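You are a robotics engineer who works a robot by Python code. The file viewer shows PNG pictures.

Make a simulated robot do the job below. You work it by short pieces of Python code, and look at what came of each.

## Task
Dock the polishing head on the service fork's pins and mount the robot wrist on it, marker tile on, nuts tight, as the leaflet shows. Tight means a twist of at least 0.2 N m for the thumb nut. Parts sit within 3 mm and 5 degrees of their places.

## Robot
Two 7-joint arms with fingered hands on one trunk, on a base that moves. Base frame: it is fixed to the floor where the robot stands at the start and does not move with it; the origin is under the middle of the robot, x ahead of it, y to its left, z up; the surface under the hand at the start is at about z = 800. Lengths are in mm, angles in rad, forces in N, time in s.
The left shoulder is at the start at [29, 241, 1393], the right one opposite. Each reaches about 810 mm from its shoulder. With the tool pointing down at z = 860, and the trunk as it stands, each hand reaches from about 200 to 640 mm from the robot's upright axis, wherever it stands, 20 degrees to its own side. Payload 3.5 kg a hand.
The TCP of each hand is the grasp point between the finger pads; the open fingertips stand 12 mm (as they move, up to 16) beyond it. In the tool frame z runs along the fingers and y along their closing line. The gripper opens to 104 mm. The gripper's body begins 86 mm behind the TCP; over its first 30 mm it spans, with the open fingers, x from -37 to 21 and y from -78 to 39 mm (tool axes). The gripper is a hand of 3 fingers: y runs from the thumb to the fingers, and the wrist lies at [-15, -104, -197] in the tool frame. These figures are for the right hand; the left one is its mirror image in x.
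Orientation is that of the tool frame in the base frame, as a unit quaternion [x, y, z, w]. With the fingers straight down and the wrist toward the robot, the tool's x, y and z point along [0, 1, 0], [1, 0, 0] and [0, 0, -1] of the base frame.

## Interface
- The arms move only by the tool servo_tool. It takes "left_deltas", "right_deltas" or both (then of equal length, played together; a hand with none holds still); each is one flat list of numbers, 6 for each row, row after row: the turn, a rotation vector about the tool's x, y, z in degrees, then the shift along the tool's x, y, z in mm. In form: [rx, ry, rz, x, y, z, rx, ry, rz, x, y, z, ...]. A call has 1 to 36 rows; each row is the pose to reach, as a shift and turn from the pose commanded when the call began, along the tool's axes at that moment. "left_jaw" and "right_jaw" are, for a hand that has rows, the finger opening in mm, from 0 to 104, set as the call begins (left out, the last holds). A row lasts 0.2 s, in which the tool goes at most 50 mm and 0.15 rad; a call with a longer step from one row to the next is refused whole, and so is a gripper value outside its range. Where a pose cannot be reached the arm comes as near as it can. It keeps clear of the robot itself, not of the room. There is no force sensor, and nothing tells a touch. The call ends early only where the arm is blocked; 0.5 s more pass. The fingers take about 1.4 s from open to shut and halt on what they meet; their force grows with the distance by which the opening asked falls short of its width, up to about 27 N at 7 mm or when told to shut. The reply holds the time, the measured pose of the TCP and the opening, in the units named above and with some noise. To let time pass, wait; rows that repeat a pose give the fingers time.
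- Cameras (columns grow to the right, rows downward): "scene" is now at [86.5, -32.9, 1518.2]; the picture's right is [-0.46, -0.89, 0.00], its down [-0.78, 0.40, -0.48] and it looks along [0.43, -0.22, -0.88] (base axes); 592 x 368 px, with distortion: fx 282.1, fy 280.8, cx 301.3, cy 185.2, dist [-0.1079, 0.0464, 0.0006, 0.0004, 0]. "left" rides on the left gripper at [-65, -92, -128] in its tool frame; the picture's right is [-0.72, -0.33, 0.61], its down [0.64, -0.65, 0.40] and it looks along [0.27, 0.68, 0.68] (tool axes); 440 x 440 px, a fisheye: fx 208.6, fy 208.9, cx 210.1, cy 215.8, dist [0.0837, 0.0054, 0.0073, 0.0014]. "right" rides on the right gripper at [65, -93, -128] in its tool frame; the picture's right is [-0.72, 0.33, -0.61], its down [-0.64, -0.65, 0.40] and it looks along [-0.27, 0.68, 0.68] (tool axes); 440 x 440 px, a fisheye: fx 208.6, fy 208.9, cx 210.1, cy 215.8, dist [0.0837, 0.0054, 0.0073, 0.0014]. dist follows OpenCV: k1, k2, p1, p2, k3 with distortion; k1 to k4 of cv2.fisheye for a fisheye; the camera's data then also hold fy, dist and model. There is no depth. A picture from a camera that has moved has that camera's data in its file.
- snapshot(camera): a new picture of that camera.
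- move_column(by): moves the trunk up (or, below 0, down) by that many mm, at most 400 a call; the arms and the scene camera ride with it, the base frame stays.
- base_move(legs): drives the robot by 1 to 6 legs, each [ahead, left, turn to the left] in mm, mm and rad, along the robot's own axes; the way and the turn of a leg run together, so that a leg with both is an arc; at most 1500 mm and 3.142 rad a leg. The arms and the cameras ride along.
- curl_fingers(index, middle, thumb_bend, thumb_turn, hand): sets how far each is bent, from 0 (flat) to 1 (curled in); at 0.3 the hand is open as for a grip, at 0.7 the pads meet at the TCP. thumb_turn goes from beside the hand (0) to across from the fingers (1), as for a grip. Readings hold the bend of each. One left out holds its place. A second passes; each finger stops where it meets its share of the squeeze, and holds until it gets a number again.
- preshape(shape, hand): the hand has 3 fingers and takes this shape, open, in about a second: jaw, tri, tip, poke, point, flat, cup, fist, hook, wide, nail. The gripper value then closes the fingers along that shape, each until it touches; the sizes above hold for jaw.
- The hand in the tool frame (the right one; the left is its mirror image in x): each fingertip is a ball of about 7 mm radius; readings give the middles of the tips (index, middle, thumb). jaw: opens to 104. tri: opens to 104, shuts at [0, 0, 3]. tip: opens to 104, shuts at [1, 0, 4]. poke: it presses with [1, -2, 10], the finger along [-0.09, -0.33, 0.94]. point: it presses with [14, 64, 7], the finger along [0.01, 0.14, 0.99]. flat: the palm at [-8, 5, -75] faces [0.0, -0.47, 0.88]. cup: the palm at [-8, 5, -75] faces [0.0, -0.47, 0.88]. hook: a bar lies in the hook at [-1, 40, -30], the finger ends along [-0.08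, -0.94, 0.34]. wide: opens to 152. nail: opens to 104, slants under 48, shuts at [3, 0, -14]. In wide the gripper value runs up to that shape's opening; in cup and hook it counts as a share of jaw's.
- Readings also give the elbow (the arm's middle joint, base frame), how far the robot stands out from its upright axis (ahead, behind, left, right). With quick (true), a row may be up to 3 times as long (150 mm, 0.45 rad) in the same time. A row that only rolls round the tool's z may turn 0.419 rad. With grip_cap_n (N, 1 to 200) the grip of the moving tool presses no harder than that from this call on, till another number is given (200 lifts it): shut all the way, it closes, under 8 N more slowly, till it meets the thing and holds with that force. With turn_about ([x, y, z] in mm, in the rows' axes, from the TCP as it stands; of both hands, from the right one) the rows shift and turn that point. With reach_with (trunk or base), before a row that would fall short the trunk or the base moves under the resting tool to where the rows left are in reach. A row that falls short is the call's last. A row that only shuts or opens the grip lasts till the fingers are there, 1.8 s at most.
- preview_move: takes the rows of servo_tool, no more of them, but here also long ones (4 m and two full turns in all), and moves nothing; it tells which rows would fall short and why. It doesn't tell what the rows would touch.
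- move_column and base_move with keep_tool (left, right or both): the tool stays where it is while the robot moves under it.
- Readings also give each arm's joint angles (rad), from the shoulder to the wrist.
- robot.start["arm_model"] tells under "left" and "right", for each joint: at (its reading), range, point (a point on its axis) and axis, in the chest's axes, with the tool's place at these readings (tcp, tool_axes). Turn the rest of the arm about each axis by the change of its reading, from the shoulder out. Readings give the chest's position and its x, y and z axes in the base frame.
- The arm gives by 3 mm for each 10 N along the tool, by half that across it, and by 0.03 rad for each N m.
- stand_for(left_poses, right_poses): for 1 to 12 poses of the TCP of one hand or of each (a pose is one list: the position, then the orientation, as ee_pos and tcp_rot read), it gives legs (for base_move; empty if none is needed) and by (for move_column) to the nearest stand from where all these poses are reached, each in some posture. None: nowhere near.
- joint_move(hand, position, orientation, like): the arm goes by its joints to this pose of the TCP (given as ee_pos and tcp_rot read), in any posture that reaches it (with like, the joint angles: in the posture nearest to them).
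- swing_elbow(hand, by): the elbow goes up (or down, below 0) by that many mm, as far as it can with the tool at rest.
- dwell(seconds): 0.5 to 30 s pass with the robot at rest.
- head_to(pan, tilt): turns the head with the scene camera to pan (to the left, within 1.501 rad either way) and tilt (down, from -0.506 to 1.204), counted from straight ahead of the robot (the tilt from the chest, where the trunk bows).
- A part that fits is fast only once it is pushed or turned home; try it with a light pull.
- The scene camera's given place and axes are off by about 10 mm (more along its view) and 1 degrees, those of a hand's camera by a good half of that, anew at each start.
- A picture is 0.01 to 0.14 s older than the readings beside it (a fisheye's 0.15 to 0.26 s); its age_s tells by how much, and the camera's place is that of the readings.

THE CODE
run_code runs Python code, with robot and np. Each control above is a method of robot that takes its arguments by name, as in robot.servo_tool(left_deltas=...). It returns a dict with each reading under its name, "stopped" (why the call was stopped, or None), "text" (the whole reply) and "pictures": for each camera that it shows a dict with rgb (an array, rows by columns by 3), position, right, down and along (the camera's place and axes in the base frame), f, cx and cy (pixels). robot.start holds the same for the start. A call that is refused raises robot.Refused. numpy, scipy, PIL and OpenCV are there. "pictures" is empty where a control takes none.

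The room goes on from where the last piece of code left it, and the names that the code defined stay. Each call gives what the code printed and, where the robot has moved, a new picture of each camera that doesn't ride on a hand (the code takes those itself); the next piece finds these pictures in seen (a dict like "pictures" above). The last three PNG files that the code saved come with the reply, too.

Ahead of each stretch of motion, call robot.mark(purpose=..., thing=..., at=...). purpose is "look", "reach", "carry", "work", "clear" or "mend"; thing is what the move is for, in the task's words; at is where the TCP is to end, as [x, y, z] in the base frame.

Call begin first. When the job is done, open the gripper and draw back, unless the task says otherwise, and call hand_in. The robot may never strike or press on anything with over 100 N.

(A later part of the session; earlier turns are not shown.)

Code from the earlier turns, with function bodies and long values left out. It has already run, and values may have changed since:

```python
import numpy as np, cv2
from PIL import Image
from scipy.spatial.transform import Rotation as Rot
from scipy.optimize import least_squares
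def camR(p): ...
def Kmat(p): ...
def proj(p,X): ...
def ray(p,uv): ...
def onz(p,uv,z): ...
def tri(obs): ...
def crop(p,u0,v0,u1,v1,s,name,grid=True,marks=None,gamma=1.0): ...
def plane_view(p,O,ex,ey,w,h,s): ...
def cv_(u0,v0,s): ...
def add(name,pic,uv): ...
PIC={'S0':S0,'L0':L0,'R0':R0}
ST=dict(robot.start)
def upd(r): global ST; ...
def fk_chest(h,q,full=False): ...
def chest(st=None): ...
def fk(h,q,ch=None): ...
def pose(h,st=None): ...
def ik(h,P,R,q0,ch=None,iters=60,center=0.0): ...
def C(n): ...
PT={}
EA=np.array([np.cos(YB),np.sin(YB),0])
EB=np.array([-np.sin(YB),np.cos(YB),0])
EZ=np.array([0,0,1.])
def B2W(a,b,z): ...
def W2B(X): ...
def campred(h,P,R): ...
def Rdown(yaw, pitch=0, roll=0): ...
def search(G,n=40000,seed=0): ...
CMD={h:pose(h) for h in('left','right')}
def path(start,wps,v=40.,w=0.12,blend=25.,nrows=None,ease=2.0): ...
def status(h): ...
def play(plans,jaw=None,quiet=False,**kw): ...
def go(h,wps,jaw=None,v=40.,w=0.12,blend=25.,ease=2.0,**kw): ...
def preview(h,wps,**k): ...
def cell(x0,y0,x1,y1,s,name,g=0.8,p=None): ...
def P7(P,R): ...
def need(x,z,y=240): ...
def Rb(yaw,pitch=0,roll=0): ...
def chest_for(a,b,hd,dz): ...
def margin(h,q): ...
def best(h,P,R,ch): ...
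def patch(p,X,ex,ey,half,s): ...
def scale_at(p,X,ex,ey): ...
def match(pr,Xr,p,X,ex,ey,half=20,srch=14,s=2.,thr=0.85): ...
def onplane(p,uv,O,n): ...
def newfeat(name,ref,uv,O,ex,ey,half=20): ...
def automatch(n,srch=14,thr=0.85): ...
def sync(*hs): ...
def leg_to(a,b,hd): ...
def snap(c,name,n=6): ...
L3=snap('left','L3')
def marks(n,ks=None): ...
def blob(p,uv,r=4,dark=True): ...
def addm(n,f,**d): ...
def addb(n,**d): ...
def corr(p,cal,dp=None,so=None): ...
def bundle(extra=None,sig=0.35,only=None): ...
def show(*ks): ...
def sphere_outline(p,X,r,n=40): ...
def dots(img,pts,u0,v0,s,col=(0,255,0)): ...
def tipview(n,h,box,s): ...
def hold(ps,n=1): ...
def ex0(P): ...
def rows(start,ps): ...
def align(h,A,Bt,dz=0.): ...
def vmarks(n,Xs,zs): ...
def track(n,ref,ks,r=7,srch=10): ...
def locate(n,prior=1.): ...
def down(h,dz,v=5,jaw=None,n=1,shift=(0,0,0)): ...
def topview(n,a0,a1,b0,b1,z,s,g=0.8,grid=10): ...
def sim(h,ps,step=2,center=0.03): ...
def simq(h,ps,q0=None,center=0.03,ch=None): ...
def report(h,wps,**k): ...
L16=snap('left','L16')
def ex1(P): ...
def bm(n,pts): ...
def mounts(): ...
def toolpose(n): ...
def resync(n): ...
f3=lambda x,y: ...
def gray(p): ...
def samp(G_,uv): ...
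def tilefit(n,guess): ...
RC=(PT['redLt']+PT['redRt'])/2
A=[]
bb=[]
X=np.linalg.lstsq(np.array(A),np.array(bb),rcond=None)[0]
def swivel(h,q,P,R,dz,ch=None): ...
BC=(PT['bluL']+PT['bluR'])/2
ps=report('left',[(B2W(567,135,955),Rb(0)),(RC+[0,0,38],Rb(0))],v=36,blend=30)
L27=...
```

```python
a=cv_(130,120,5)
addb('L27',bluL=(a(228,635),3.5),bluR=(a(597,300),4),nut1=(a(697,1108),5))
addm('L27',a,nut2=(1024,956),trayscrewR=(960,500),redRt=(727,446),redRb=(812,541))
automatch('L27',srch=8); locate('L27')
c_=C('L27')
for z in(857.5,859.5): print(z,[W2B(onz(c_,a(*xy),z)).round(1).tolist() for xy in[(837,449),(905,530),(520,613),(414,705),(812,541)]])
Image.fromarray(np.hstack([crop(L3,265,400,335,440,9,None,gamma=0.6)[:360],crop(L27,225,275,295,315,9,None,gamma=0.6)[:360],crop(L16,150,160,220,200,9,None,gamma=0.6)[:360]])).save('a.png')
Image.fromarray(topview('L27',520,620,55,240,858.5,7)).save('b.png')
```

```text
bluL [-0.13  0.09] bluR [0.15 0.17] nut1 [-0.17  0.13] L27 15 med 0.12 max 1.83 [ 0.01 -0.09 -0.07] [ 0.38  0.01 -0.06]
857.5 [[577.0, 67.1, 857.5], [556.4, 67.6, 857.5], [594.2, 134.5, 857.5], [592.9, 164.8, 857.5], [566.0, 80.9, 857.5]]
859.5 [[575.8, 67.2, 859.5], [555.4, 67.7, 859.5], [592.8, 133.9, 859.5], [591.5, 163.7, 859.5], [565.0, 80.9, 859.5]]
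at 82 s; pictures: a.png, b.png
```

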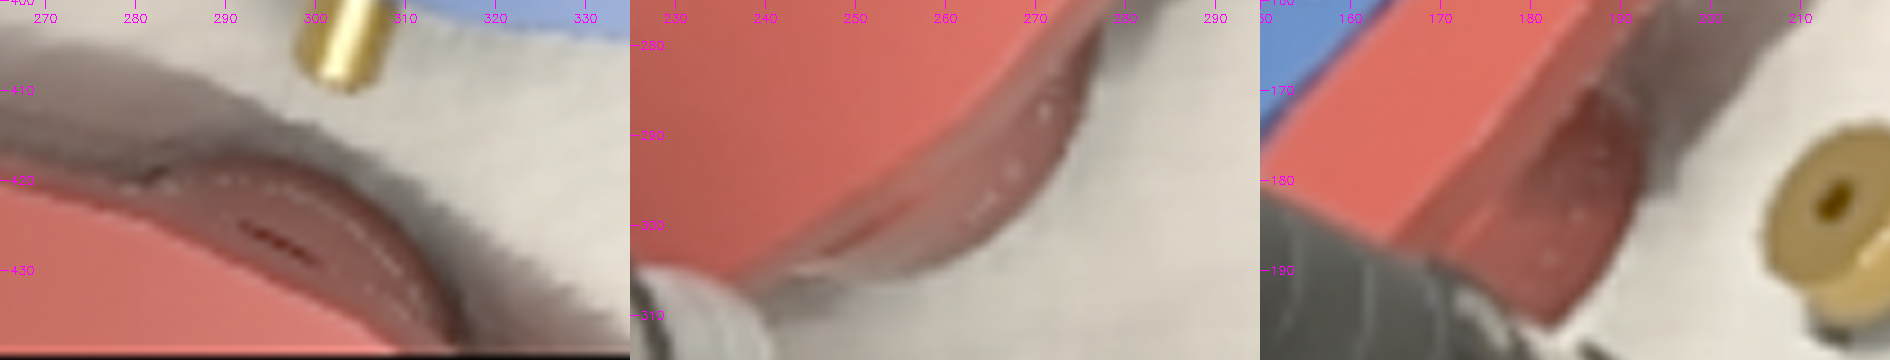

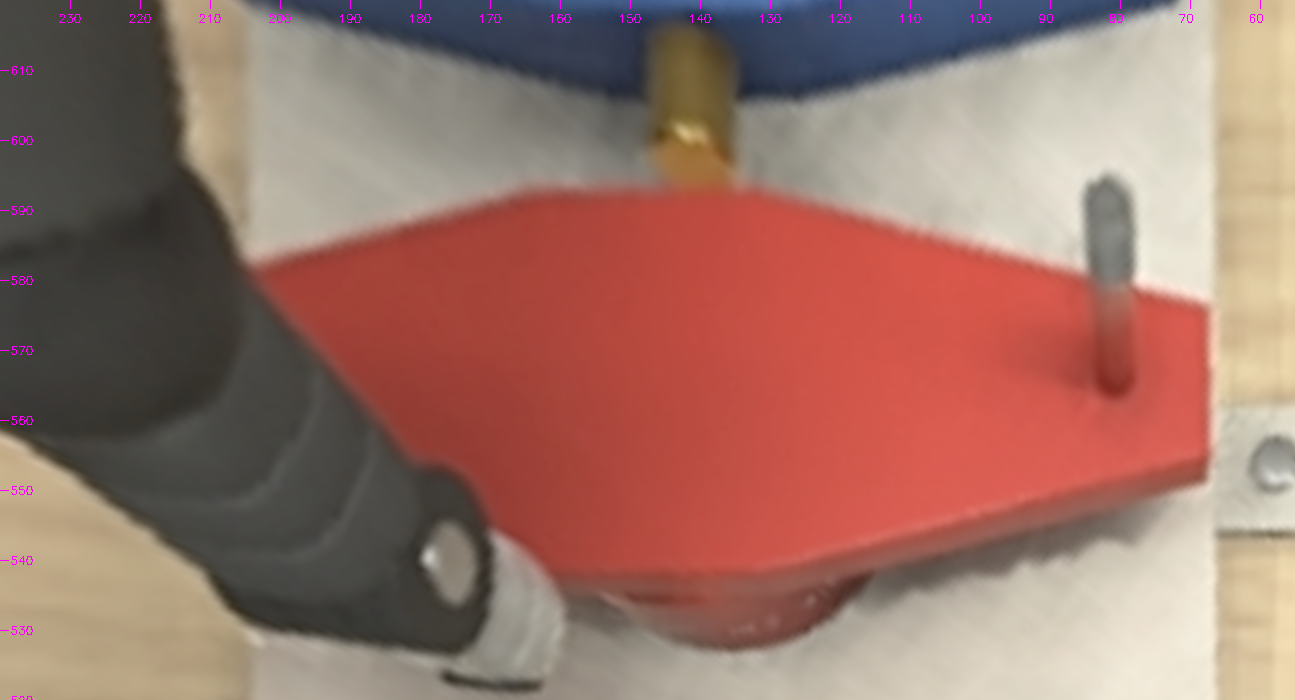

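```python
resync('L27')
G=B2W(566.6,147.3,855.0)
r=play({'left':path(CMD['left'],[(G+[0,0,20],Rb(0.25)),(G,Rb(0.25))],v=14,blend=5)})
r=play({'left':[CMD['left']]},{'left':0}); print(ST['left_fingertips'],ST['left_bend'])
L28=snap('left','L28')
robot.mark(purpose='carry',thing='red adapter plate',at=B2W(487.2,-111.5,1014).tolist())
P,R=CMD['left']
r=play({'left':hold(path(CMD['left'],[(P+[0,0,8],R)],v=4),0)}); print(ST['left_fingertips'],ST['left_bend'])
L29=snap('left','L29')
Image.fromarray(np.hstack([crop(PIC[n],130,165,330,365,4.5,None,gamma=0.7) for n in('L28','L29')])).save('a.png')
```

```text
camera says [569.19 149.43 897.47] vs cmd [2.08 0.57 0.97] vs reading [-1.23 -0.27  1.17] [ 0.2  -0.19 -0.33]
left t 83.1 P [583.5  43.4 854.3] bench [566.34 147.03 854.3 ] err [-0.31 -0.22 -0.7 ] rot err [ 0.24 -0.1  -0.09] w 81.5 q [-0.17  0.42 -0.01  1.64  0.07 -0.86  0.57] chest [  63.3  -90.2 1393.1] stopped None
left t 84.8 P [583.6  43.3 854.5] bench [566.45 146.95 854.5 ] err [-0.21 -0.32 -0.5 ] rot err [ 0.24 -0.1  -0.09] w 52.1 q [-0.17  0.42 -0.01  1.64  0.07 -0.86  0.57] chest [  63.4  -90.3 1393.1] stopped None
[[-5.8, 33.2, 3.8], [10.5, 33.6, 4.2], [-0.4, -33.8, 3.3]] [0.5, 0.5, 0.5, 1.0]
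left t 86.1 P [584.5  44.6 862.9] bench [567.11 148.39 862.9 ] err [ 0.69  0.98 -0.1 ] rot err [ 0.24 -0.1  -0.09] w 45.7 q [-0.18  0.43  0.    1.67  0.08 -0.88  0.57] chest [  65.3  -90.7 1395. ] stopped None
[[-5.5, 31.8, 3.5], [12.0, 33.0, 3.6], [-0.2, -31.1, 3.3]] [0.51, 0.5, 0.55, 1.0]
at 86 s; pictures: scene, a.png
```

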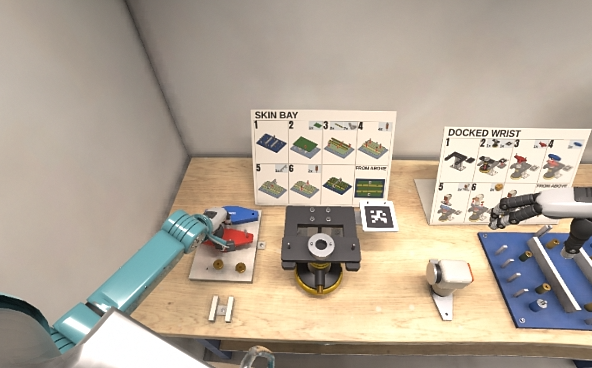

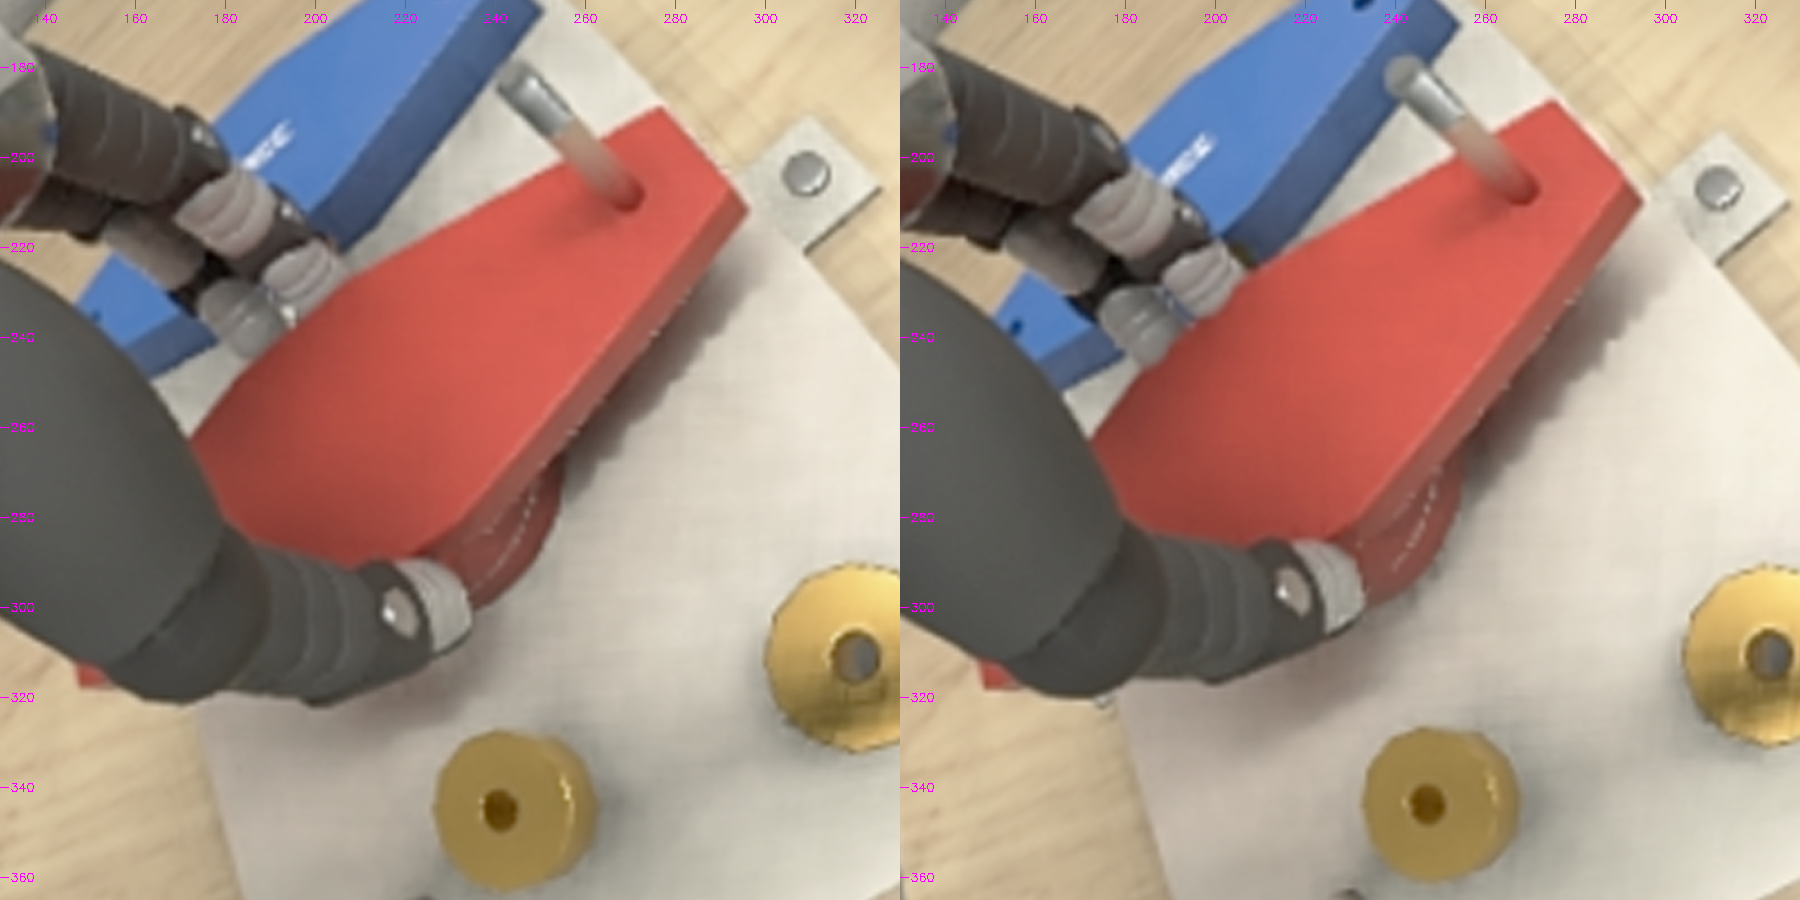

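```python
P,R=CMD['left']; HB=PT['hubC']
wps=[(P+[0,0,45],R),(B2W(545,90,1020),Rb(0.1)),(B2W(495,-70,1065),Rb(0.1)),(B2W(486.8,-112.5,1052),Rb(0.1))]
pl=report('left',wps,v=34,blend=25)
sync('right'); RO=(B2W(530,-335,1005),Rb(33,15))
pr=report('right',[RO],v=16)
print(robot.preview_move(left_deltas=rows(CMD['left'],pl),right_deltas=rows(CMD['right'],hold(pr,len(pl)-len(pr))))['text'])
cp=campred('right',*RO); print(W2B(cp['position']),proj(cp,np.array([B2W(487,-43,1050),B2W(487,-179,1050),B2W(487,-179,1020),B2W(487,-111,980),B2W(487,-43,1100)])))
```

```text
14 0 elbow b range 108.0 277.0 zmin 1100.0 q4max 2.28 q6min -1.85 err 0.0 end [ 0.21  0.05 -0.58  2.11 -0.4  -1.83  0.8 ] [ 262.  108. 1102.]
14 0.03 elbow b range 99.0 279.0 zmin 1100.0 q4max 2.28 q6min -1.84 err 0.0 end [ 0.18  0.01 -0.55  2.11 -0.44 -1.81  0.75] [ 251.   99. 1100.]
15 0 elbow b range -545.0 -457.0 zmin 1162.0 q4max 1.49 q6min -1.5 err 0.0 end [ 0.58  0.37 -0.66  1.42  1.04 -0.87 -0.56] [ 132. -457. 1162.]
15 0.03 elbow b range -547.0 -473.0 zmin 1174.0 q4max 1.49 q6min -1.48 err 0.0 end [ 0.63  0.42 -0.77  1.42  1.09 -0.8  -0.51] [ 134. -473. 1174.]
Traceback (most recent call last):
  File "code69", line 7, in <module>
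    print(robot.preview_move(left_deltas=rows(CMD['left'],pl),right_deltas=rows(CMD['right'],hold(pr,len(pl)-len(pr))))['text'])
          ~~~~~~~~~~~~~~~~~~^^^^^^^^^^^^^^^^^^^^^^^^^^^^^^^^^^^^^^^^^^^^^^^^^^^^^^^^^^^^^^^^^^^^^^^^^^^^^^^^^^^^^^^^^^^
Refused: give rows for one hand, or as many for the one as for the other
at 86 s; pictures: none, as the robot has not moved
```

```python
pl=hold(pl,3); pr=hold(pr,len(pl)-len(pr))
t=robot.preview_move(left_deltas=rows(CMD['left'],pl),right_deltas=rows(CMD['right'],pr))['text']; print(t)
cp=campred('right',*RO); print(W2B(cp['position']),proj(cp,np.array([B2W(487,-43,1050),B2W(487,-179,1050),B2W(487,-179,1020),B2W(487,-111,980),B2W(487,-43,1100)])))
if t.startswith('every'):
    r=play({'left':pl,'right':pr})
    L30=snap('left','L30'); R19=snap('right','R19'); S12=snap('scene','S12')
    crop(L30,100,100,400,400,4.5,'a.png',gamma=0.8,marks=marks('L30'))
    crop(R19,0,0,260,260,5,'b.png',gamma=0.8,marks=marks('R19'))
```

```text
every row is in reach
left fingertips at the last pose, as now bent (base frame): [[490.0, -209.0, 1047.0], [494.0, -191.0, 1047.0], [427.0, -193.0, 1048.0]]
right fingertips at the last pose, as now bent (base frame): [[510.0, -396.0, 1016.0], [518.0, -412.0, 1015.0], [409.0, -446.0, 987.0]]
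[ 391.99 -346.22 1104.17] [[ 89.04  23.61]
 [121.05  74.79]
 [104.05 103.18]
 [ 73.29  98.97]
 [111.52 -13.77]]
left t 89.6 P [ 460.  -197.2 1050.6] bench [ 487.85 -111.77 1050.6 ] err [ 1.16  0.53 -1.4 ] rot err [ 0.23 -0.1   0.06] w 45.3 q [ 0.21  0.04 -0.58  2.1  -0.4  -1.83  0.79] chest [  65.1  -90.8 1395.5] stopped None
right t 89.6 P [ 460.1 -423.7 1003.5] bench [ 528.44 -334.61 1003.5 ] err [-1.46  0.67 -1.5 ] rot err [-0.12 -0.02  0.06] w 103.4 q [ 0.58  0.36 -0.65  1.42  1.04 -0.87 -0.57] chest [  65.1  -90.8 1395.5] stopped None
at 90 s; pictures: scene, a.png, b.png
```

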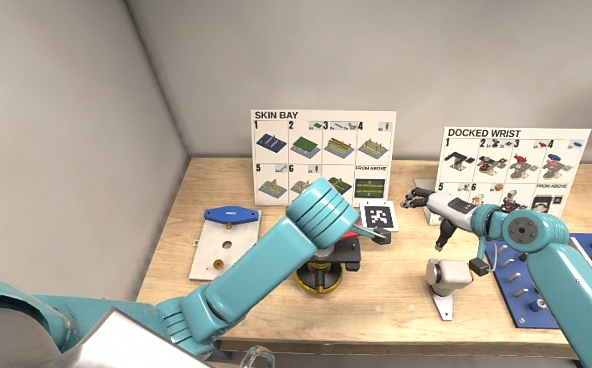

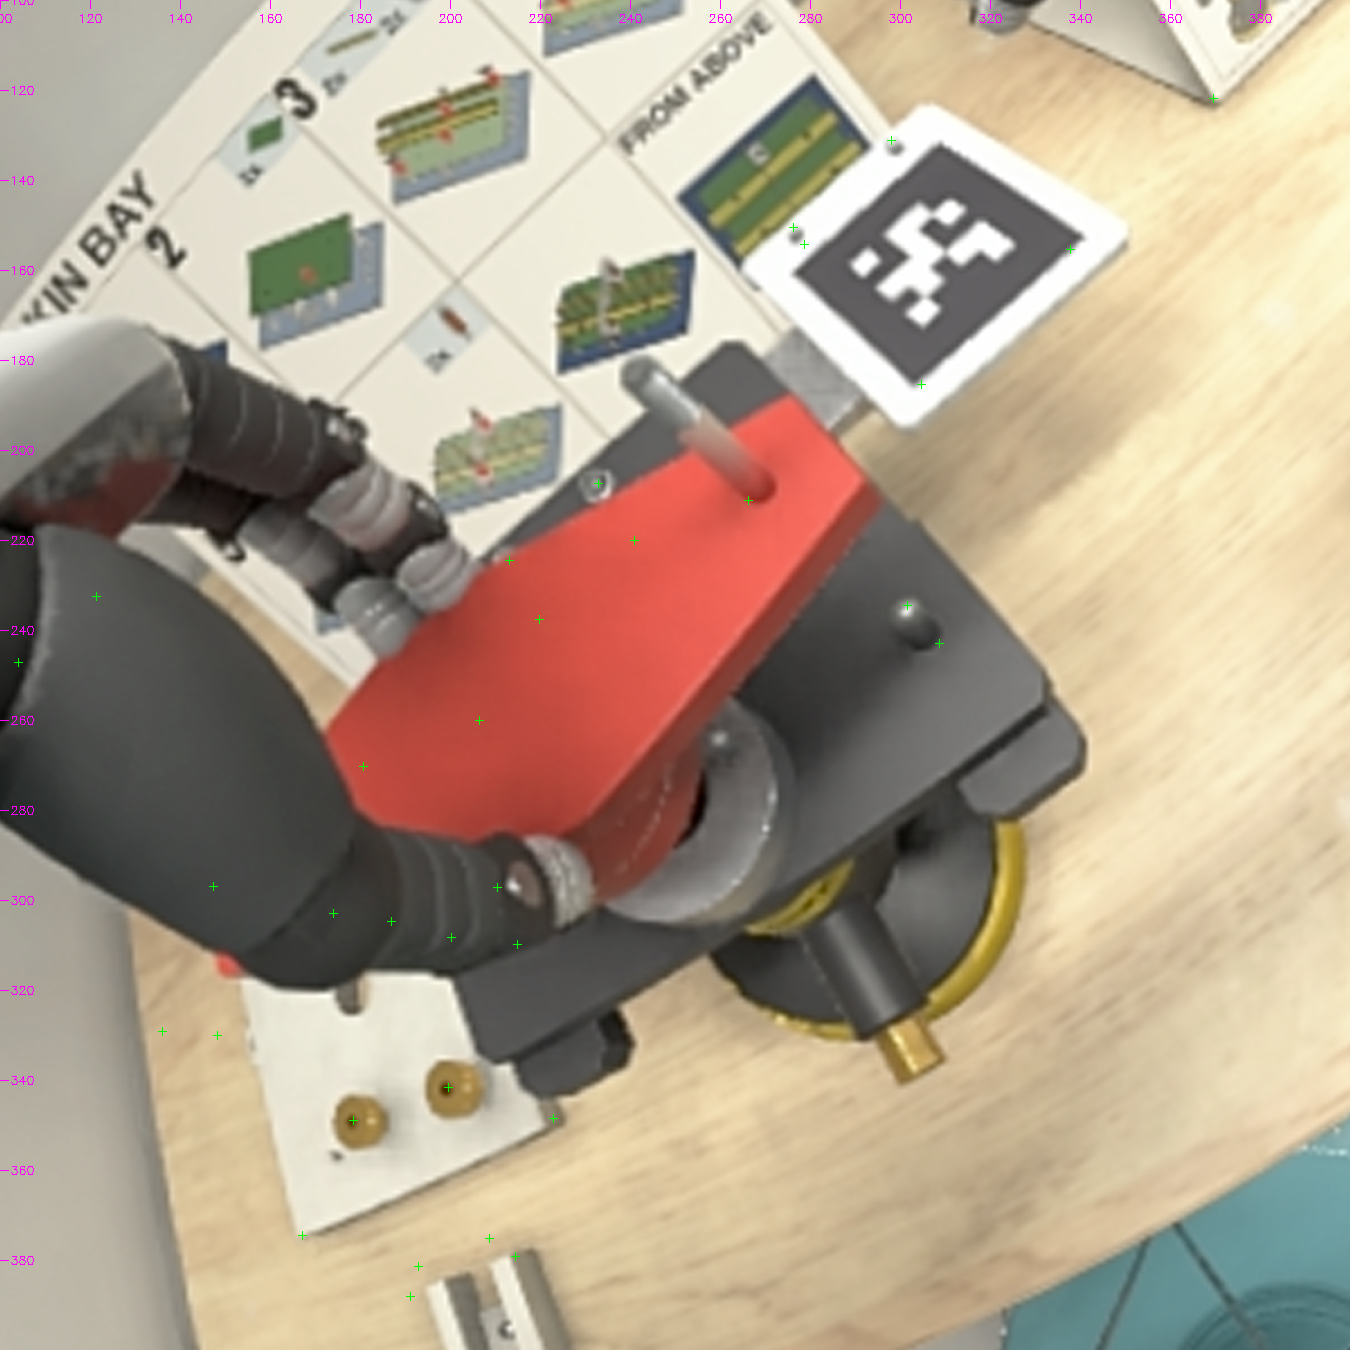

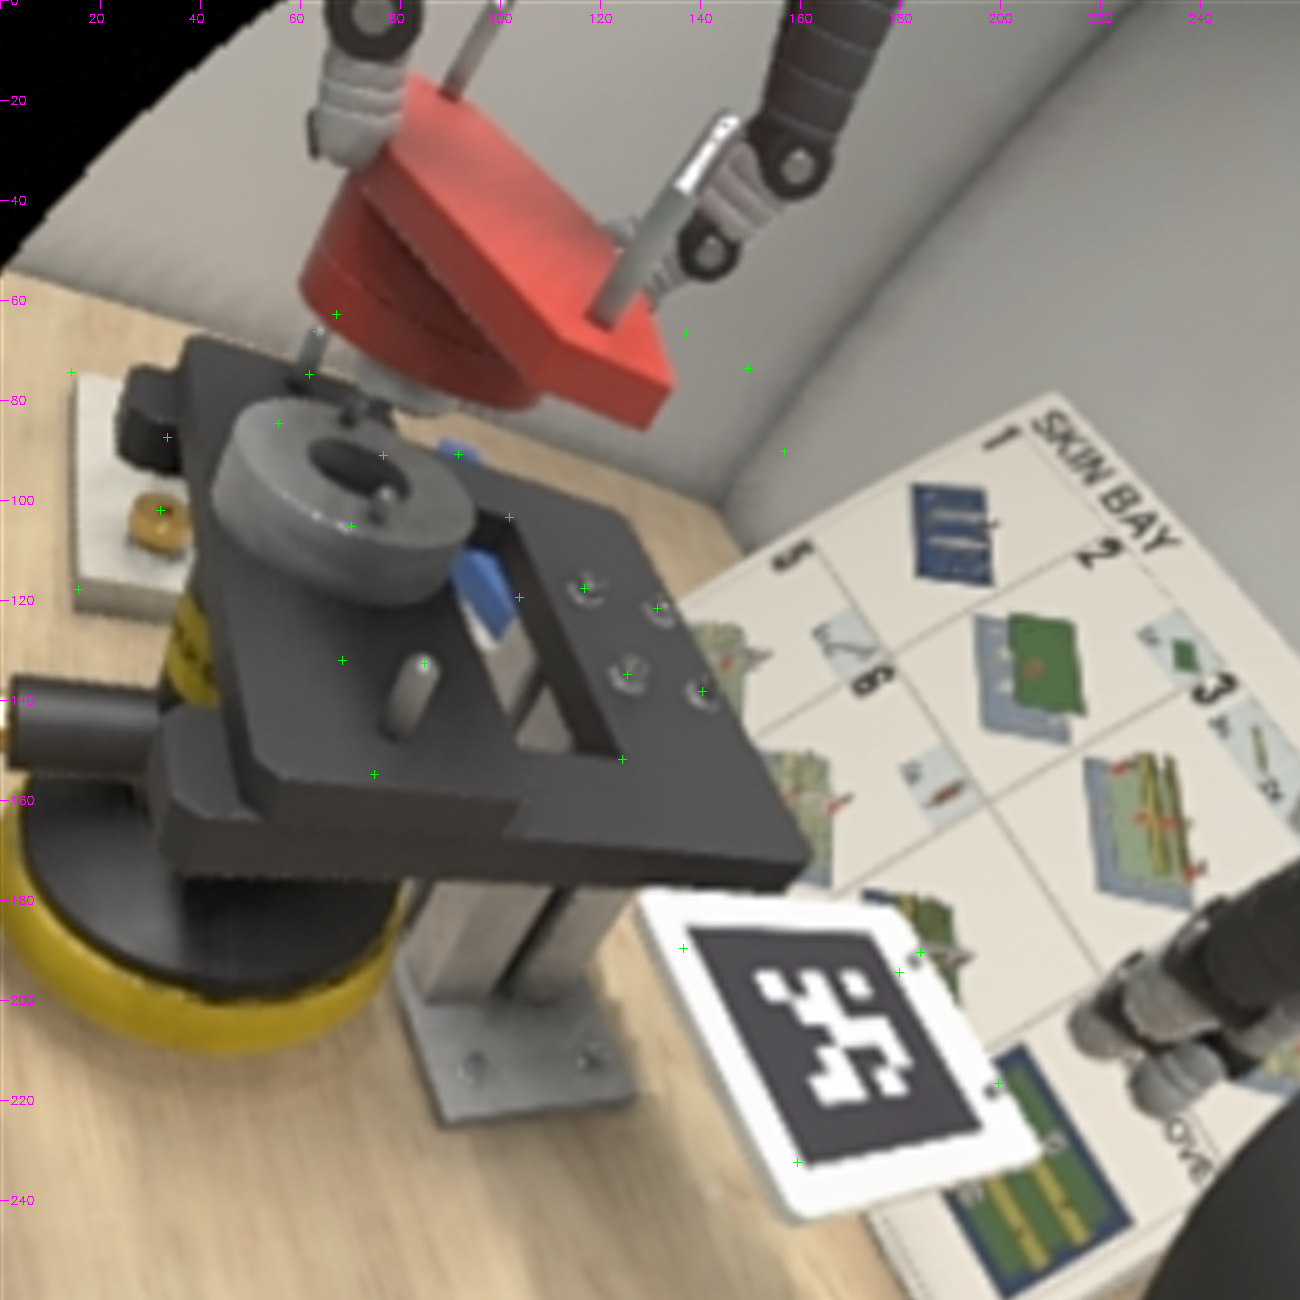

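```python
crop(R19,35,0,155,130,11,'a.png',gamma=0.7)
crop(L30,200,165,330,315,9,'b.png',gamma=0.7)
```

```text
at 90 s; pictures: a.png, b.png
```

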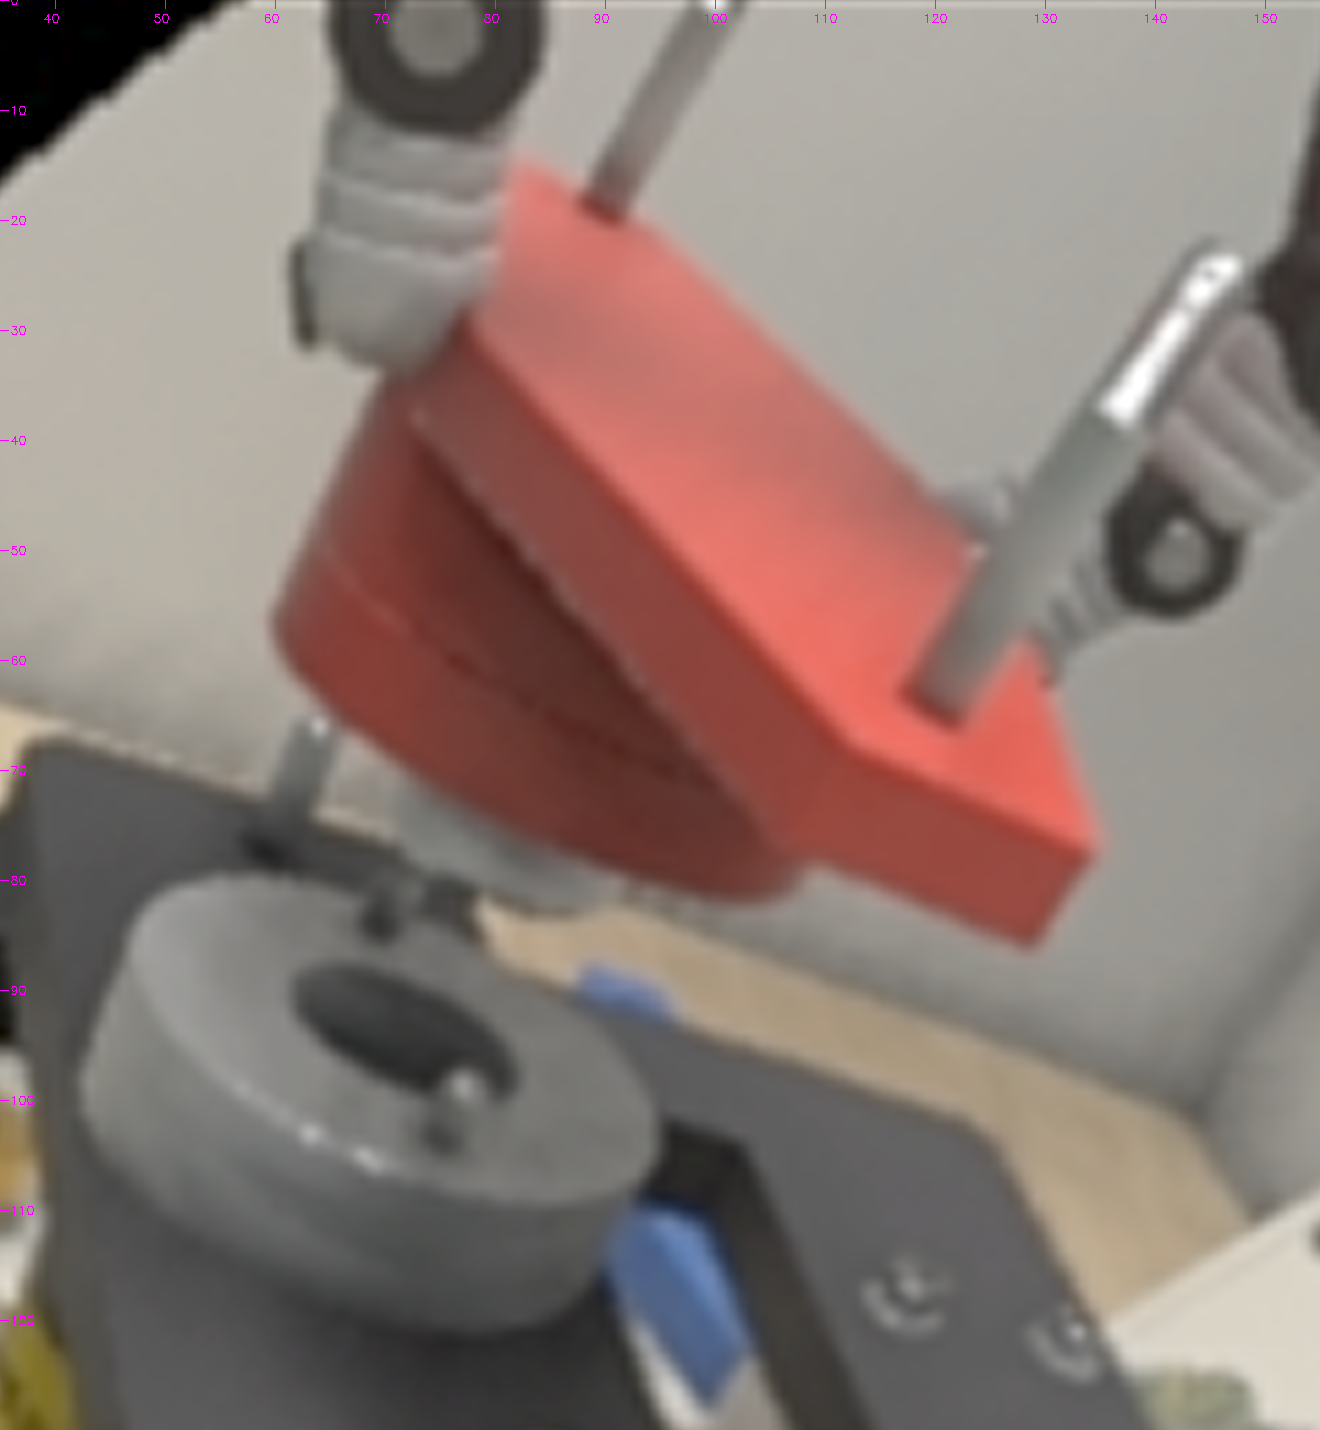

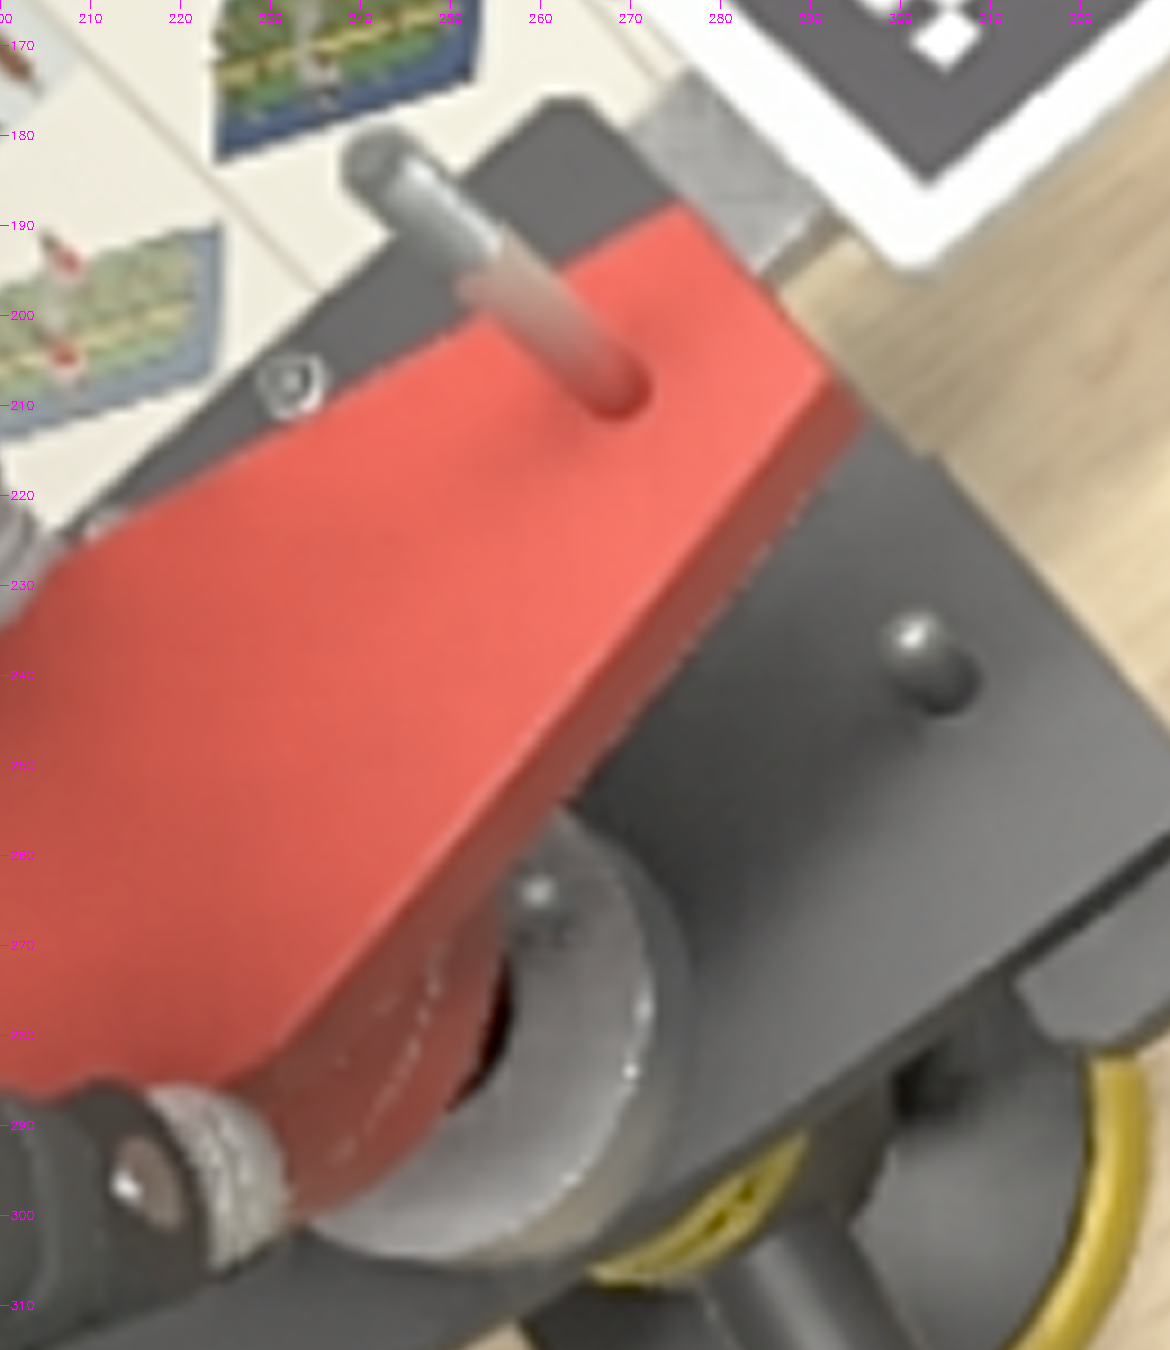

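```python
a=cv_(35,0,11); b=cv_(200,165,9); a5=cv_(0,0,5); b45=cv_(100,100,4.5)
addm('R19',a,pinLt=(317,727),hpRt=(464,1086),hubC=(405,1030),sc3=(905,1293),inL=(744,1140),hpLt=(393,884))
addm('R19',a5,pinRt=(424,662),inR=(622,759),sc4=(628,676),sc2=(702,694),sc1=(658,610),nut2=(160,510))
addm('L30',b,pinRt=(915,637),hpRt=(538,891),sc2=(293,386))
addb('L30',nut1=(b45(351,1119),3),nut2=(b45(447,1087),3))
addm('L30',b45,tg1=(793,272),tg2=(941,143),tg3=(1086,237),tg4=(915,385))
addm('R19',a5,tg1=(870,934),tg2=(983,1128),tg3=(806,1167),tg4=(686,926))
print(automatch('L30',srch=8),automatch('R19',srch=8))
bundle(ex1,only=['L30','R19'])
show('hubC','hpLt','hpRt','pinLt','pinRt','tg1','tg2','tg3','tg4','spot0')
RB=np.array([EA,EB,EZ]).T
def redpts(s):
    w,L,t,h,W,f=s
    return dict(FRt=(-w,-L,0),BRt=(w,-L,0),FRb=(-w,-L,-t),BRb=(w,-L,-t),Rb=(0,-68,0),Rt=(0,-68,h),Lb=(0,68,0),Lt=(0,68,h),fFR=(-W,-f,0),fBR=(W,-f,0),FLt=(-w,L,0),BLt=(w,L,0))
RS=np.array([10.3,81.5,11,36.5,27.7,15])
def partfit(obs,guess,model,S0_,ss):
    def pts(x): 
        m=model(x[6:]); Rr=RB@Rot.from_rotvec(np.radians(x[:3])).as_matrix(); return {k:B2W(*x[3:6])+Rr@np.array(v) for k,v in m.items()}
    cs={n:C(n) for n in obs}
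    def res(x):
        p=pts(x); return np.r_[np.concatenate([proj(cs[n],p[k])-uv for n,d in obs.items() for k,uv in d.items()])/0.4,(x[6:]-S0_)/ss,x[:3]/3]
    so=least_squares(res,np.r_[0,0,0,guess,S0_],loss='soft_l1',f_scale=2); x=so.x
    sd=np.sqrt(np.diag(np.linalg.inv(so.jac.T@so.jac))); p=pts(x)
    print('rot',x[:3],'pos',x[3:6],'shape',x[6:],'sd',sd[:6]); print({n:{k:np.round(proj(cs[n],p[k])-uv,1).tolist() for k,uv in d.items()} for n,d in obs.items()})
    return x,p
ro={'R19':{k:np.array(a(*v)) for k,v in dict(FRt=(848,742),BRt=(1102,852),BRb=(1032,950),Rb=(934,705),Rt=(1222,255),Lb=(603,212)).items()},
    'L30':{k:np.array(b(*v)) for k,v in dict(BRt=(684,201),FRt=(831,372),FRb=(866,415),Rb=(617,386),Rt=(375,158),fFR=(275,1040),fBR=(60,565)).items()}}
x,p=partfit(ro,[487,-111,1053],redpts,RS,np.array([1,1,3,2,.7,2]))
def circ(x,r,z,n=60):
    t=np.linspace(0,2*np.pi,n,endpoint=False); return B2W(*x[3:6])+np.stack([r*np.cos(t),r*np.sin(t),z+0*t],1)@(RB@Rot.from_rotvec(np.radians(x[:3])).as_matrix()).T
im=crop(R19,35,0,155,130,11,None,gamma=0.7); cR=C('R19')
dots(im,proj(cR,circ(x,29,-39)),35,0,11); dots(im,proj(cR,circ(x,12.5,-52,30)),35,0,11,(0,255,255)); dots(im,proj(cR,circ(np.r_[0,0,0,W2B(PT['hubC'])],12.9,0,30)),35,0,11,(255,255,0)); dots(im,proj(cR,circ(np.r_[0,0,0,W2B(PT['hubC'])],29,0)),35,0,11,(255,255,0))
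Image.fromarray(im).save('a.png')
```

```text
nut1 [0.06 0.47] nut2 [-0.36  0.48] 15 25
scene [-0.54 -0.34  0.44] [4.79 0.53 6.95] sd [0.08 0.07 0.07] [0.76 1.35 1.46]
left [-0.51 -0.16 -0.03] [ 7.02 -4.    2.35] sd [0.06 0.06 0.05] [1.12 0.79 1.21]
right [ 0.24 -0.26 -0.1 ] [2.91 4.12 7.65] sd [0.06 0.07 0.06] [1.23 0.93 1.15]
stands [(np.float64(-0.0), array([ 0.4 , -0.85])), (np.float64(0.0), array([-0.,  0.]))]
L30 24 rms 0.14 [-0.01  0.01  0.07] [ 0.7  -0.79 -0.45] []
R19 41 rms 0.25 [-0.06 -0.06  0.32] [ 1.37  0.23 -0.88] []
hubC [ 487.07 -111.32  978.34] | hpLt [487.01 -90.59 985.41] | hpRt [ 487.31 -132.66  985.25] | pinLt [486.95 -40.08 979.77] | pinRt [ 487.02 -182.99  980.16] | tg1 [ 614.4  -223.92  952.37] | tg2 [ 612.53 -287.68  953.52] | tg3 [ 549.5  -288.05  953.  ] | tg4 [ 550.52 -223.91  952.66] | spot0 [442.52 -72.32 801.14] | 
rot [-0.96 -1.07 -0.6 ] pos [ 487.66 -109.79 1049.4 ] shape [10.82 81.92  9.28 38.83 27.22 15.52] sd [0.19 0.39 0.21 0.27 0.21 0.25]
{'R19': {'FRt': [0.1, -0.4], 'BRt': [-0.2, -0.2], 'BRb': [0.3, 0.1], 'Rb': [-0.8, 0.7], 'Rt': [-0.1, 0.1], 'Lb': [-0.7, -0.0]}, 'L30': {'BRt': [-0.2, -0.1], 'FRt': [-0.1, -0.4], 'FRb': [0.1, 0.1], 'Rb': [0.5, 0.7], 'Rt': [0.0, -0.1], 'fFR': [-0.4, -0.2], 'fBR': [-0.3, -0.8]}}
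at 90 s; pictures: a.png
```

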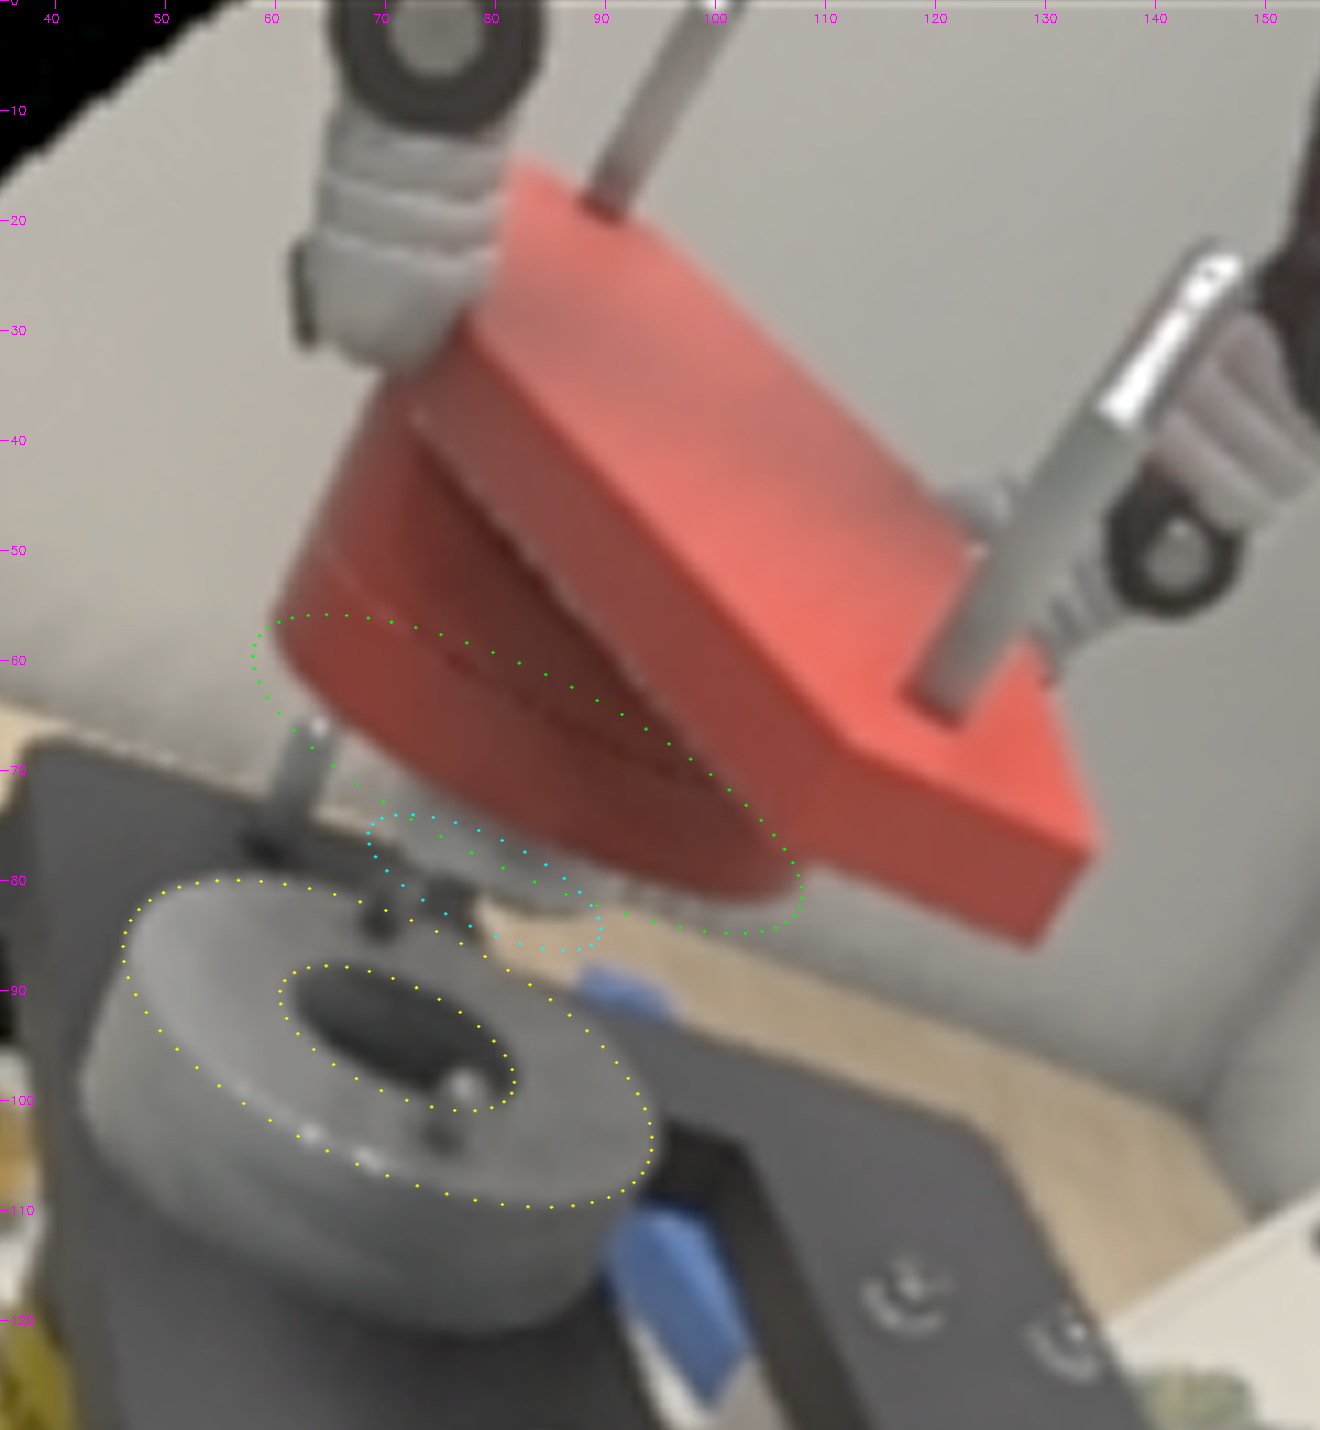

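```python
RS=x[6:].copy(); HB=W2B((PT['hubC']*2+PT['hpLt']+PT['hpRt'])/4); HB[2]=PT['hubC'][2]
def alignpose(h,x,pos,rot=(0,0,0)):
    Rc=RB@Rot.from_rotvec(np.radians(x[:3])).as_matrix(); Rt=RB@Rot.from_rotvec(np.radians(rot)).as_matrix(); D=Rt@Rc.T
    P,R=CMD[h]; return B2W(*pos)+D@(P-B2W(*x[3:6])),D@R
T=alignpose('left',x,[HB[0],HB[1],1030.],(0,0,0.1))
r=play({'left':hold(path(CMD['left'],[T],v=8),2)})
L31=snap('left','L31'); R20=snap('right','R20')
def carry_obs(obs,ref,n,predict=None,r=6,srch=5):
    out={}; A=PIC[ref]['rgb'].astype(np.float32); B_=PIC[n]['rgb'].astype(np.float32)
    for k,uv in obs.items():
        pr=uv+(predict[k] if predict else 0)
        T_=cv2.getRectSubPix(A,(2*r+1,2*r+1),tuple(map(float,uv))); I=cv2.getRectSubPix(B_,(2*(r+srch)+1,)*2,tuple(map(float,pr)))
        T_=cv2.resize(T_,None,fx=4,fy=4,interpolation=cv2.INTER_CUBIC); I=cv2.resize(I,None,fx=4,fy=4,interpolation=cv2.INTER_CUBIC)
        _,mx,_,(xx,yy)=cv2.minMaxLoc(cv2.matchTemplate(I,T_,cv2.TM_CCOEFF_NORMED))
        if mx>0.85: out[k]=pr+np.array([xx,yy])/4-srch
    return out
SK=['pinRt','pinLt','hpRt','sc1','sc2','sc3','sc4','inL','inR','nut1','nut2','tg1','tg2','tg3','tg4']
track('L31','L30',SK,5,4); track('R20','R19',SK,5,4)
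for n in('L31','R20'): automatch(n,srch=8); locate(n,1.5)
xg=np.r_[0,0,0.1,HB[0],HB[1],1030.]; m=redpts(RS); pg={k:B2W(*(xg[3:6]+np.array(v))) for k,v in m.items()}
crop(R20,35,10,155,130,11,'a.png',gamma=0.7,marks=[proj(C('R20'),v) for v in pg.values()])
crop(L31,200,165,330,315,9,'b.png',gamma=0.7,marks=[proj(C('L31'),v) for v in pg.values()])
```

```text
left t 91.2 P [ 459.4 -199.3 1031.5] bench [ 487.63 -113.95 1031.5 ] err [ 1.33  0.05 -1.07] rot err [ 0.32 -0.11 -0.16] w 45.2 q [ 0.2   0.04 -0.58  2.04 -0.41 -1.79  0.81] chest [  65.3  -90.8 1395.5] stopped None
L31 25 med 0.10 max 0.26 [-0.39  0.15 -0.05] [-0.42  0.93 -0.23]
R20 33 med 0.13 max 0.52 [-0.02 -0.01 -0.  ] [ 1.11  0.81 -0.82]
at 91 s; pictures: scene, a.png, b.png
```

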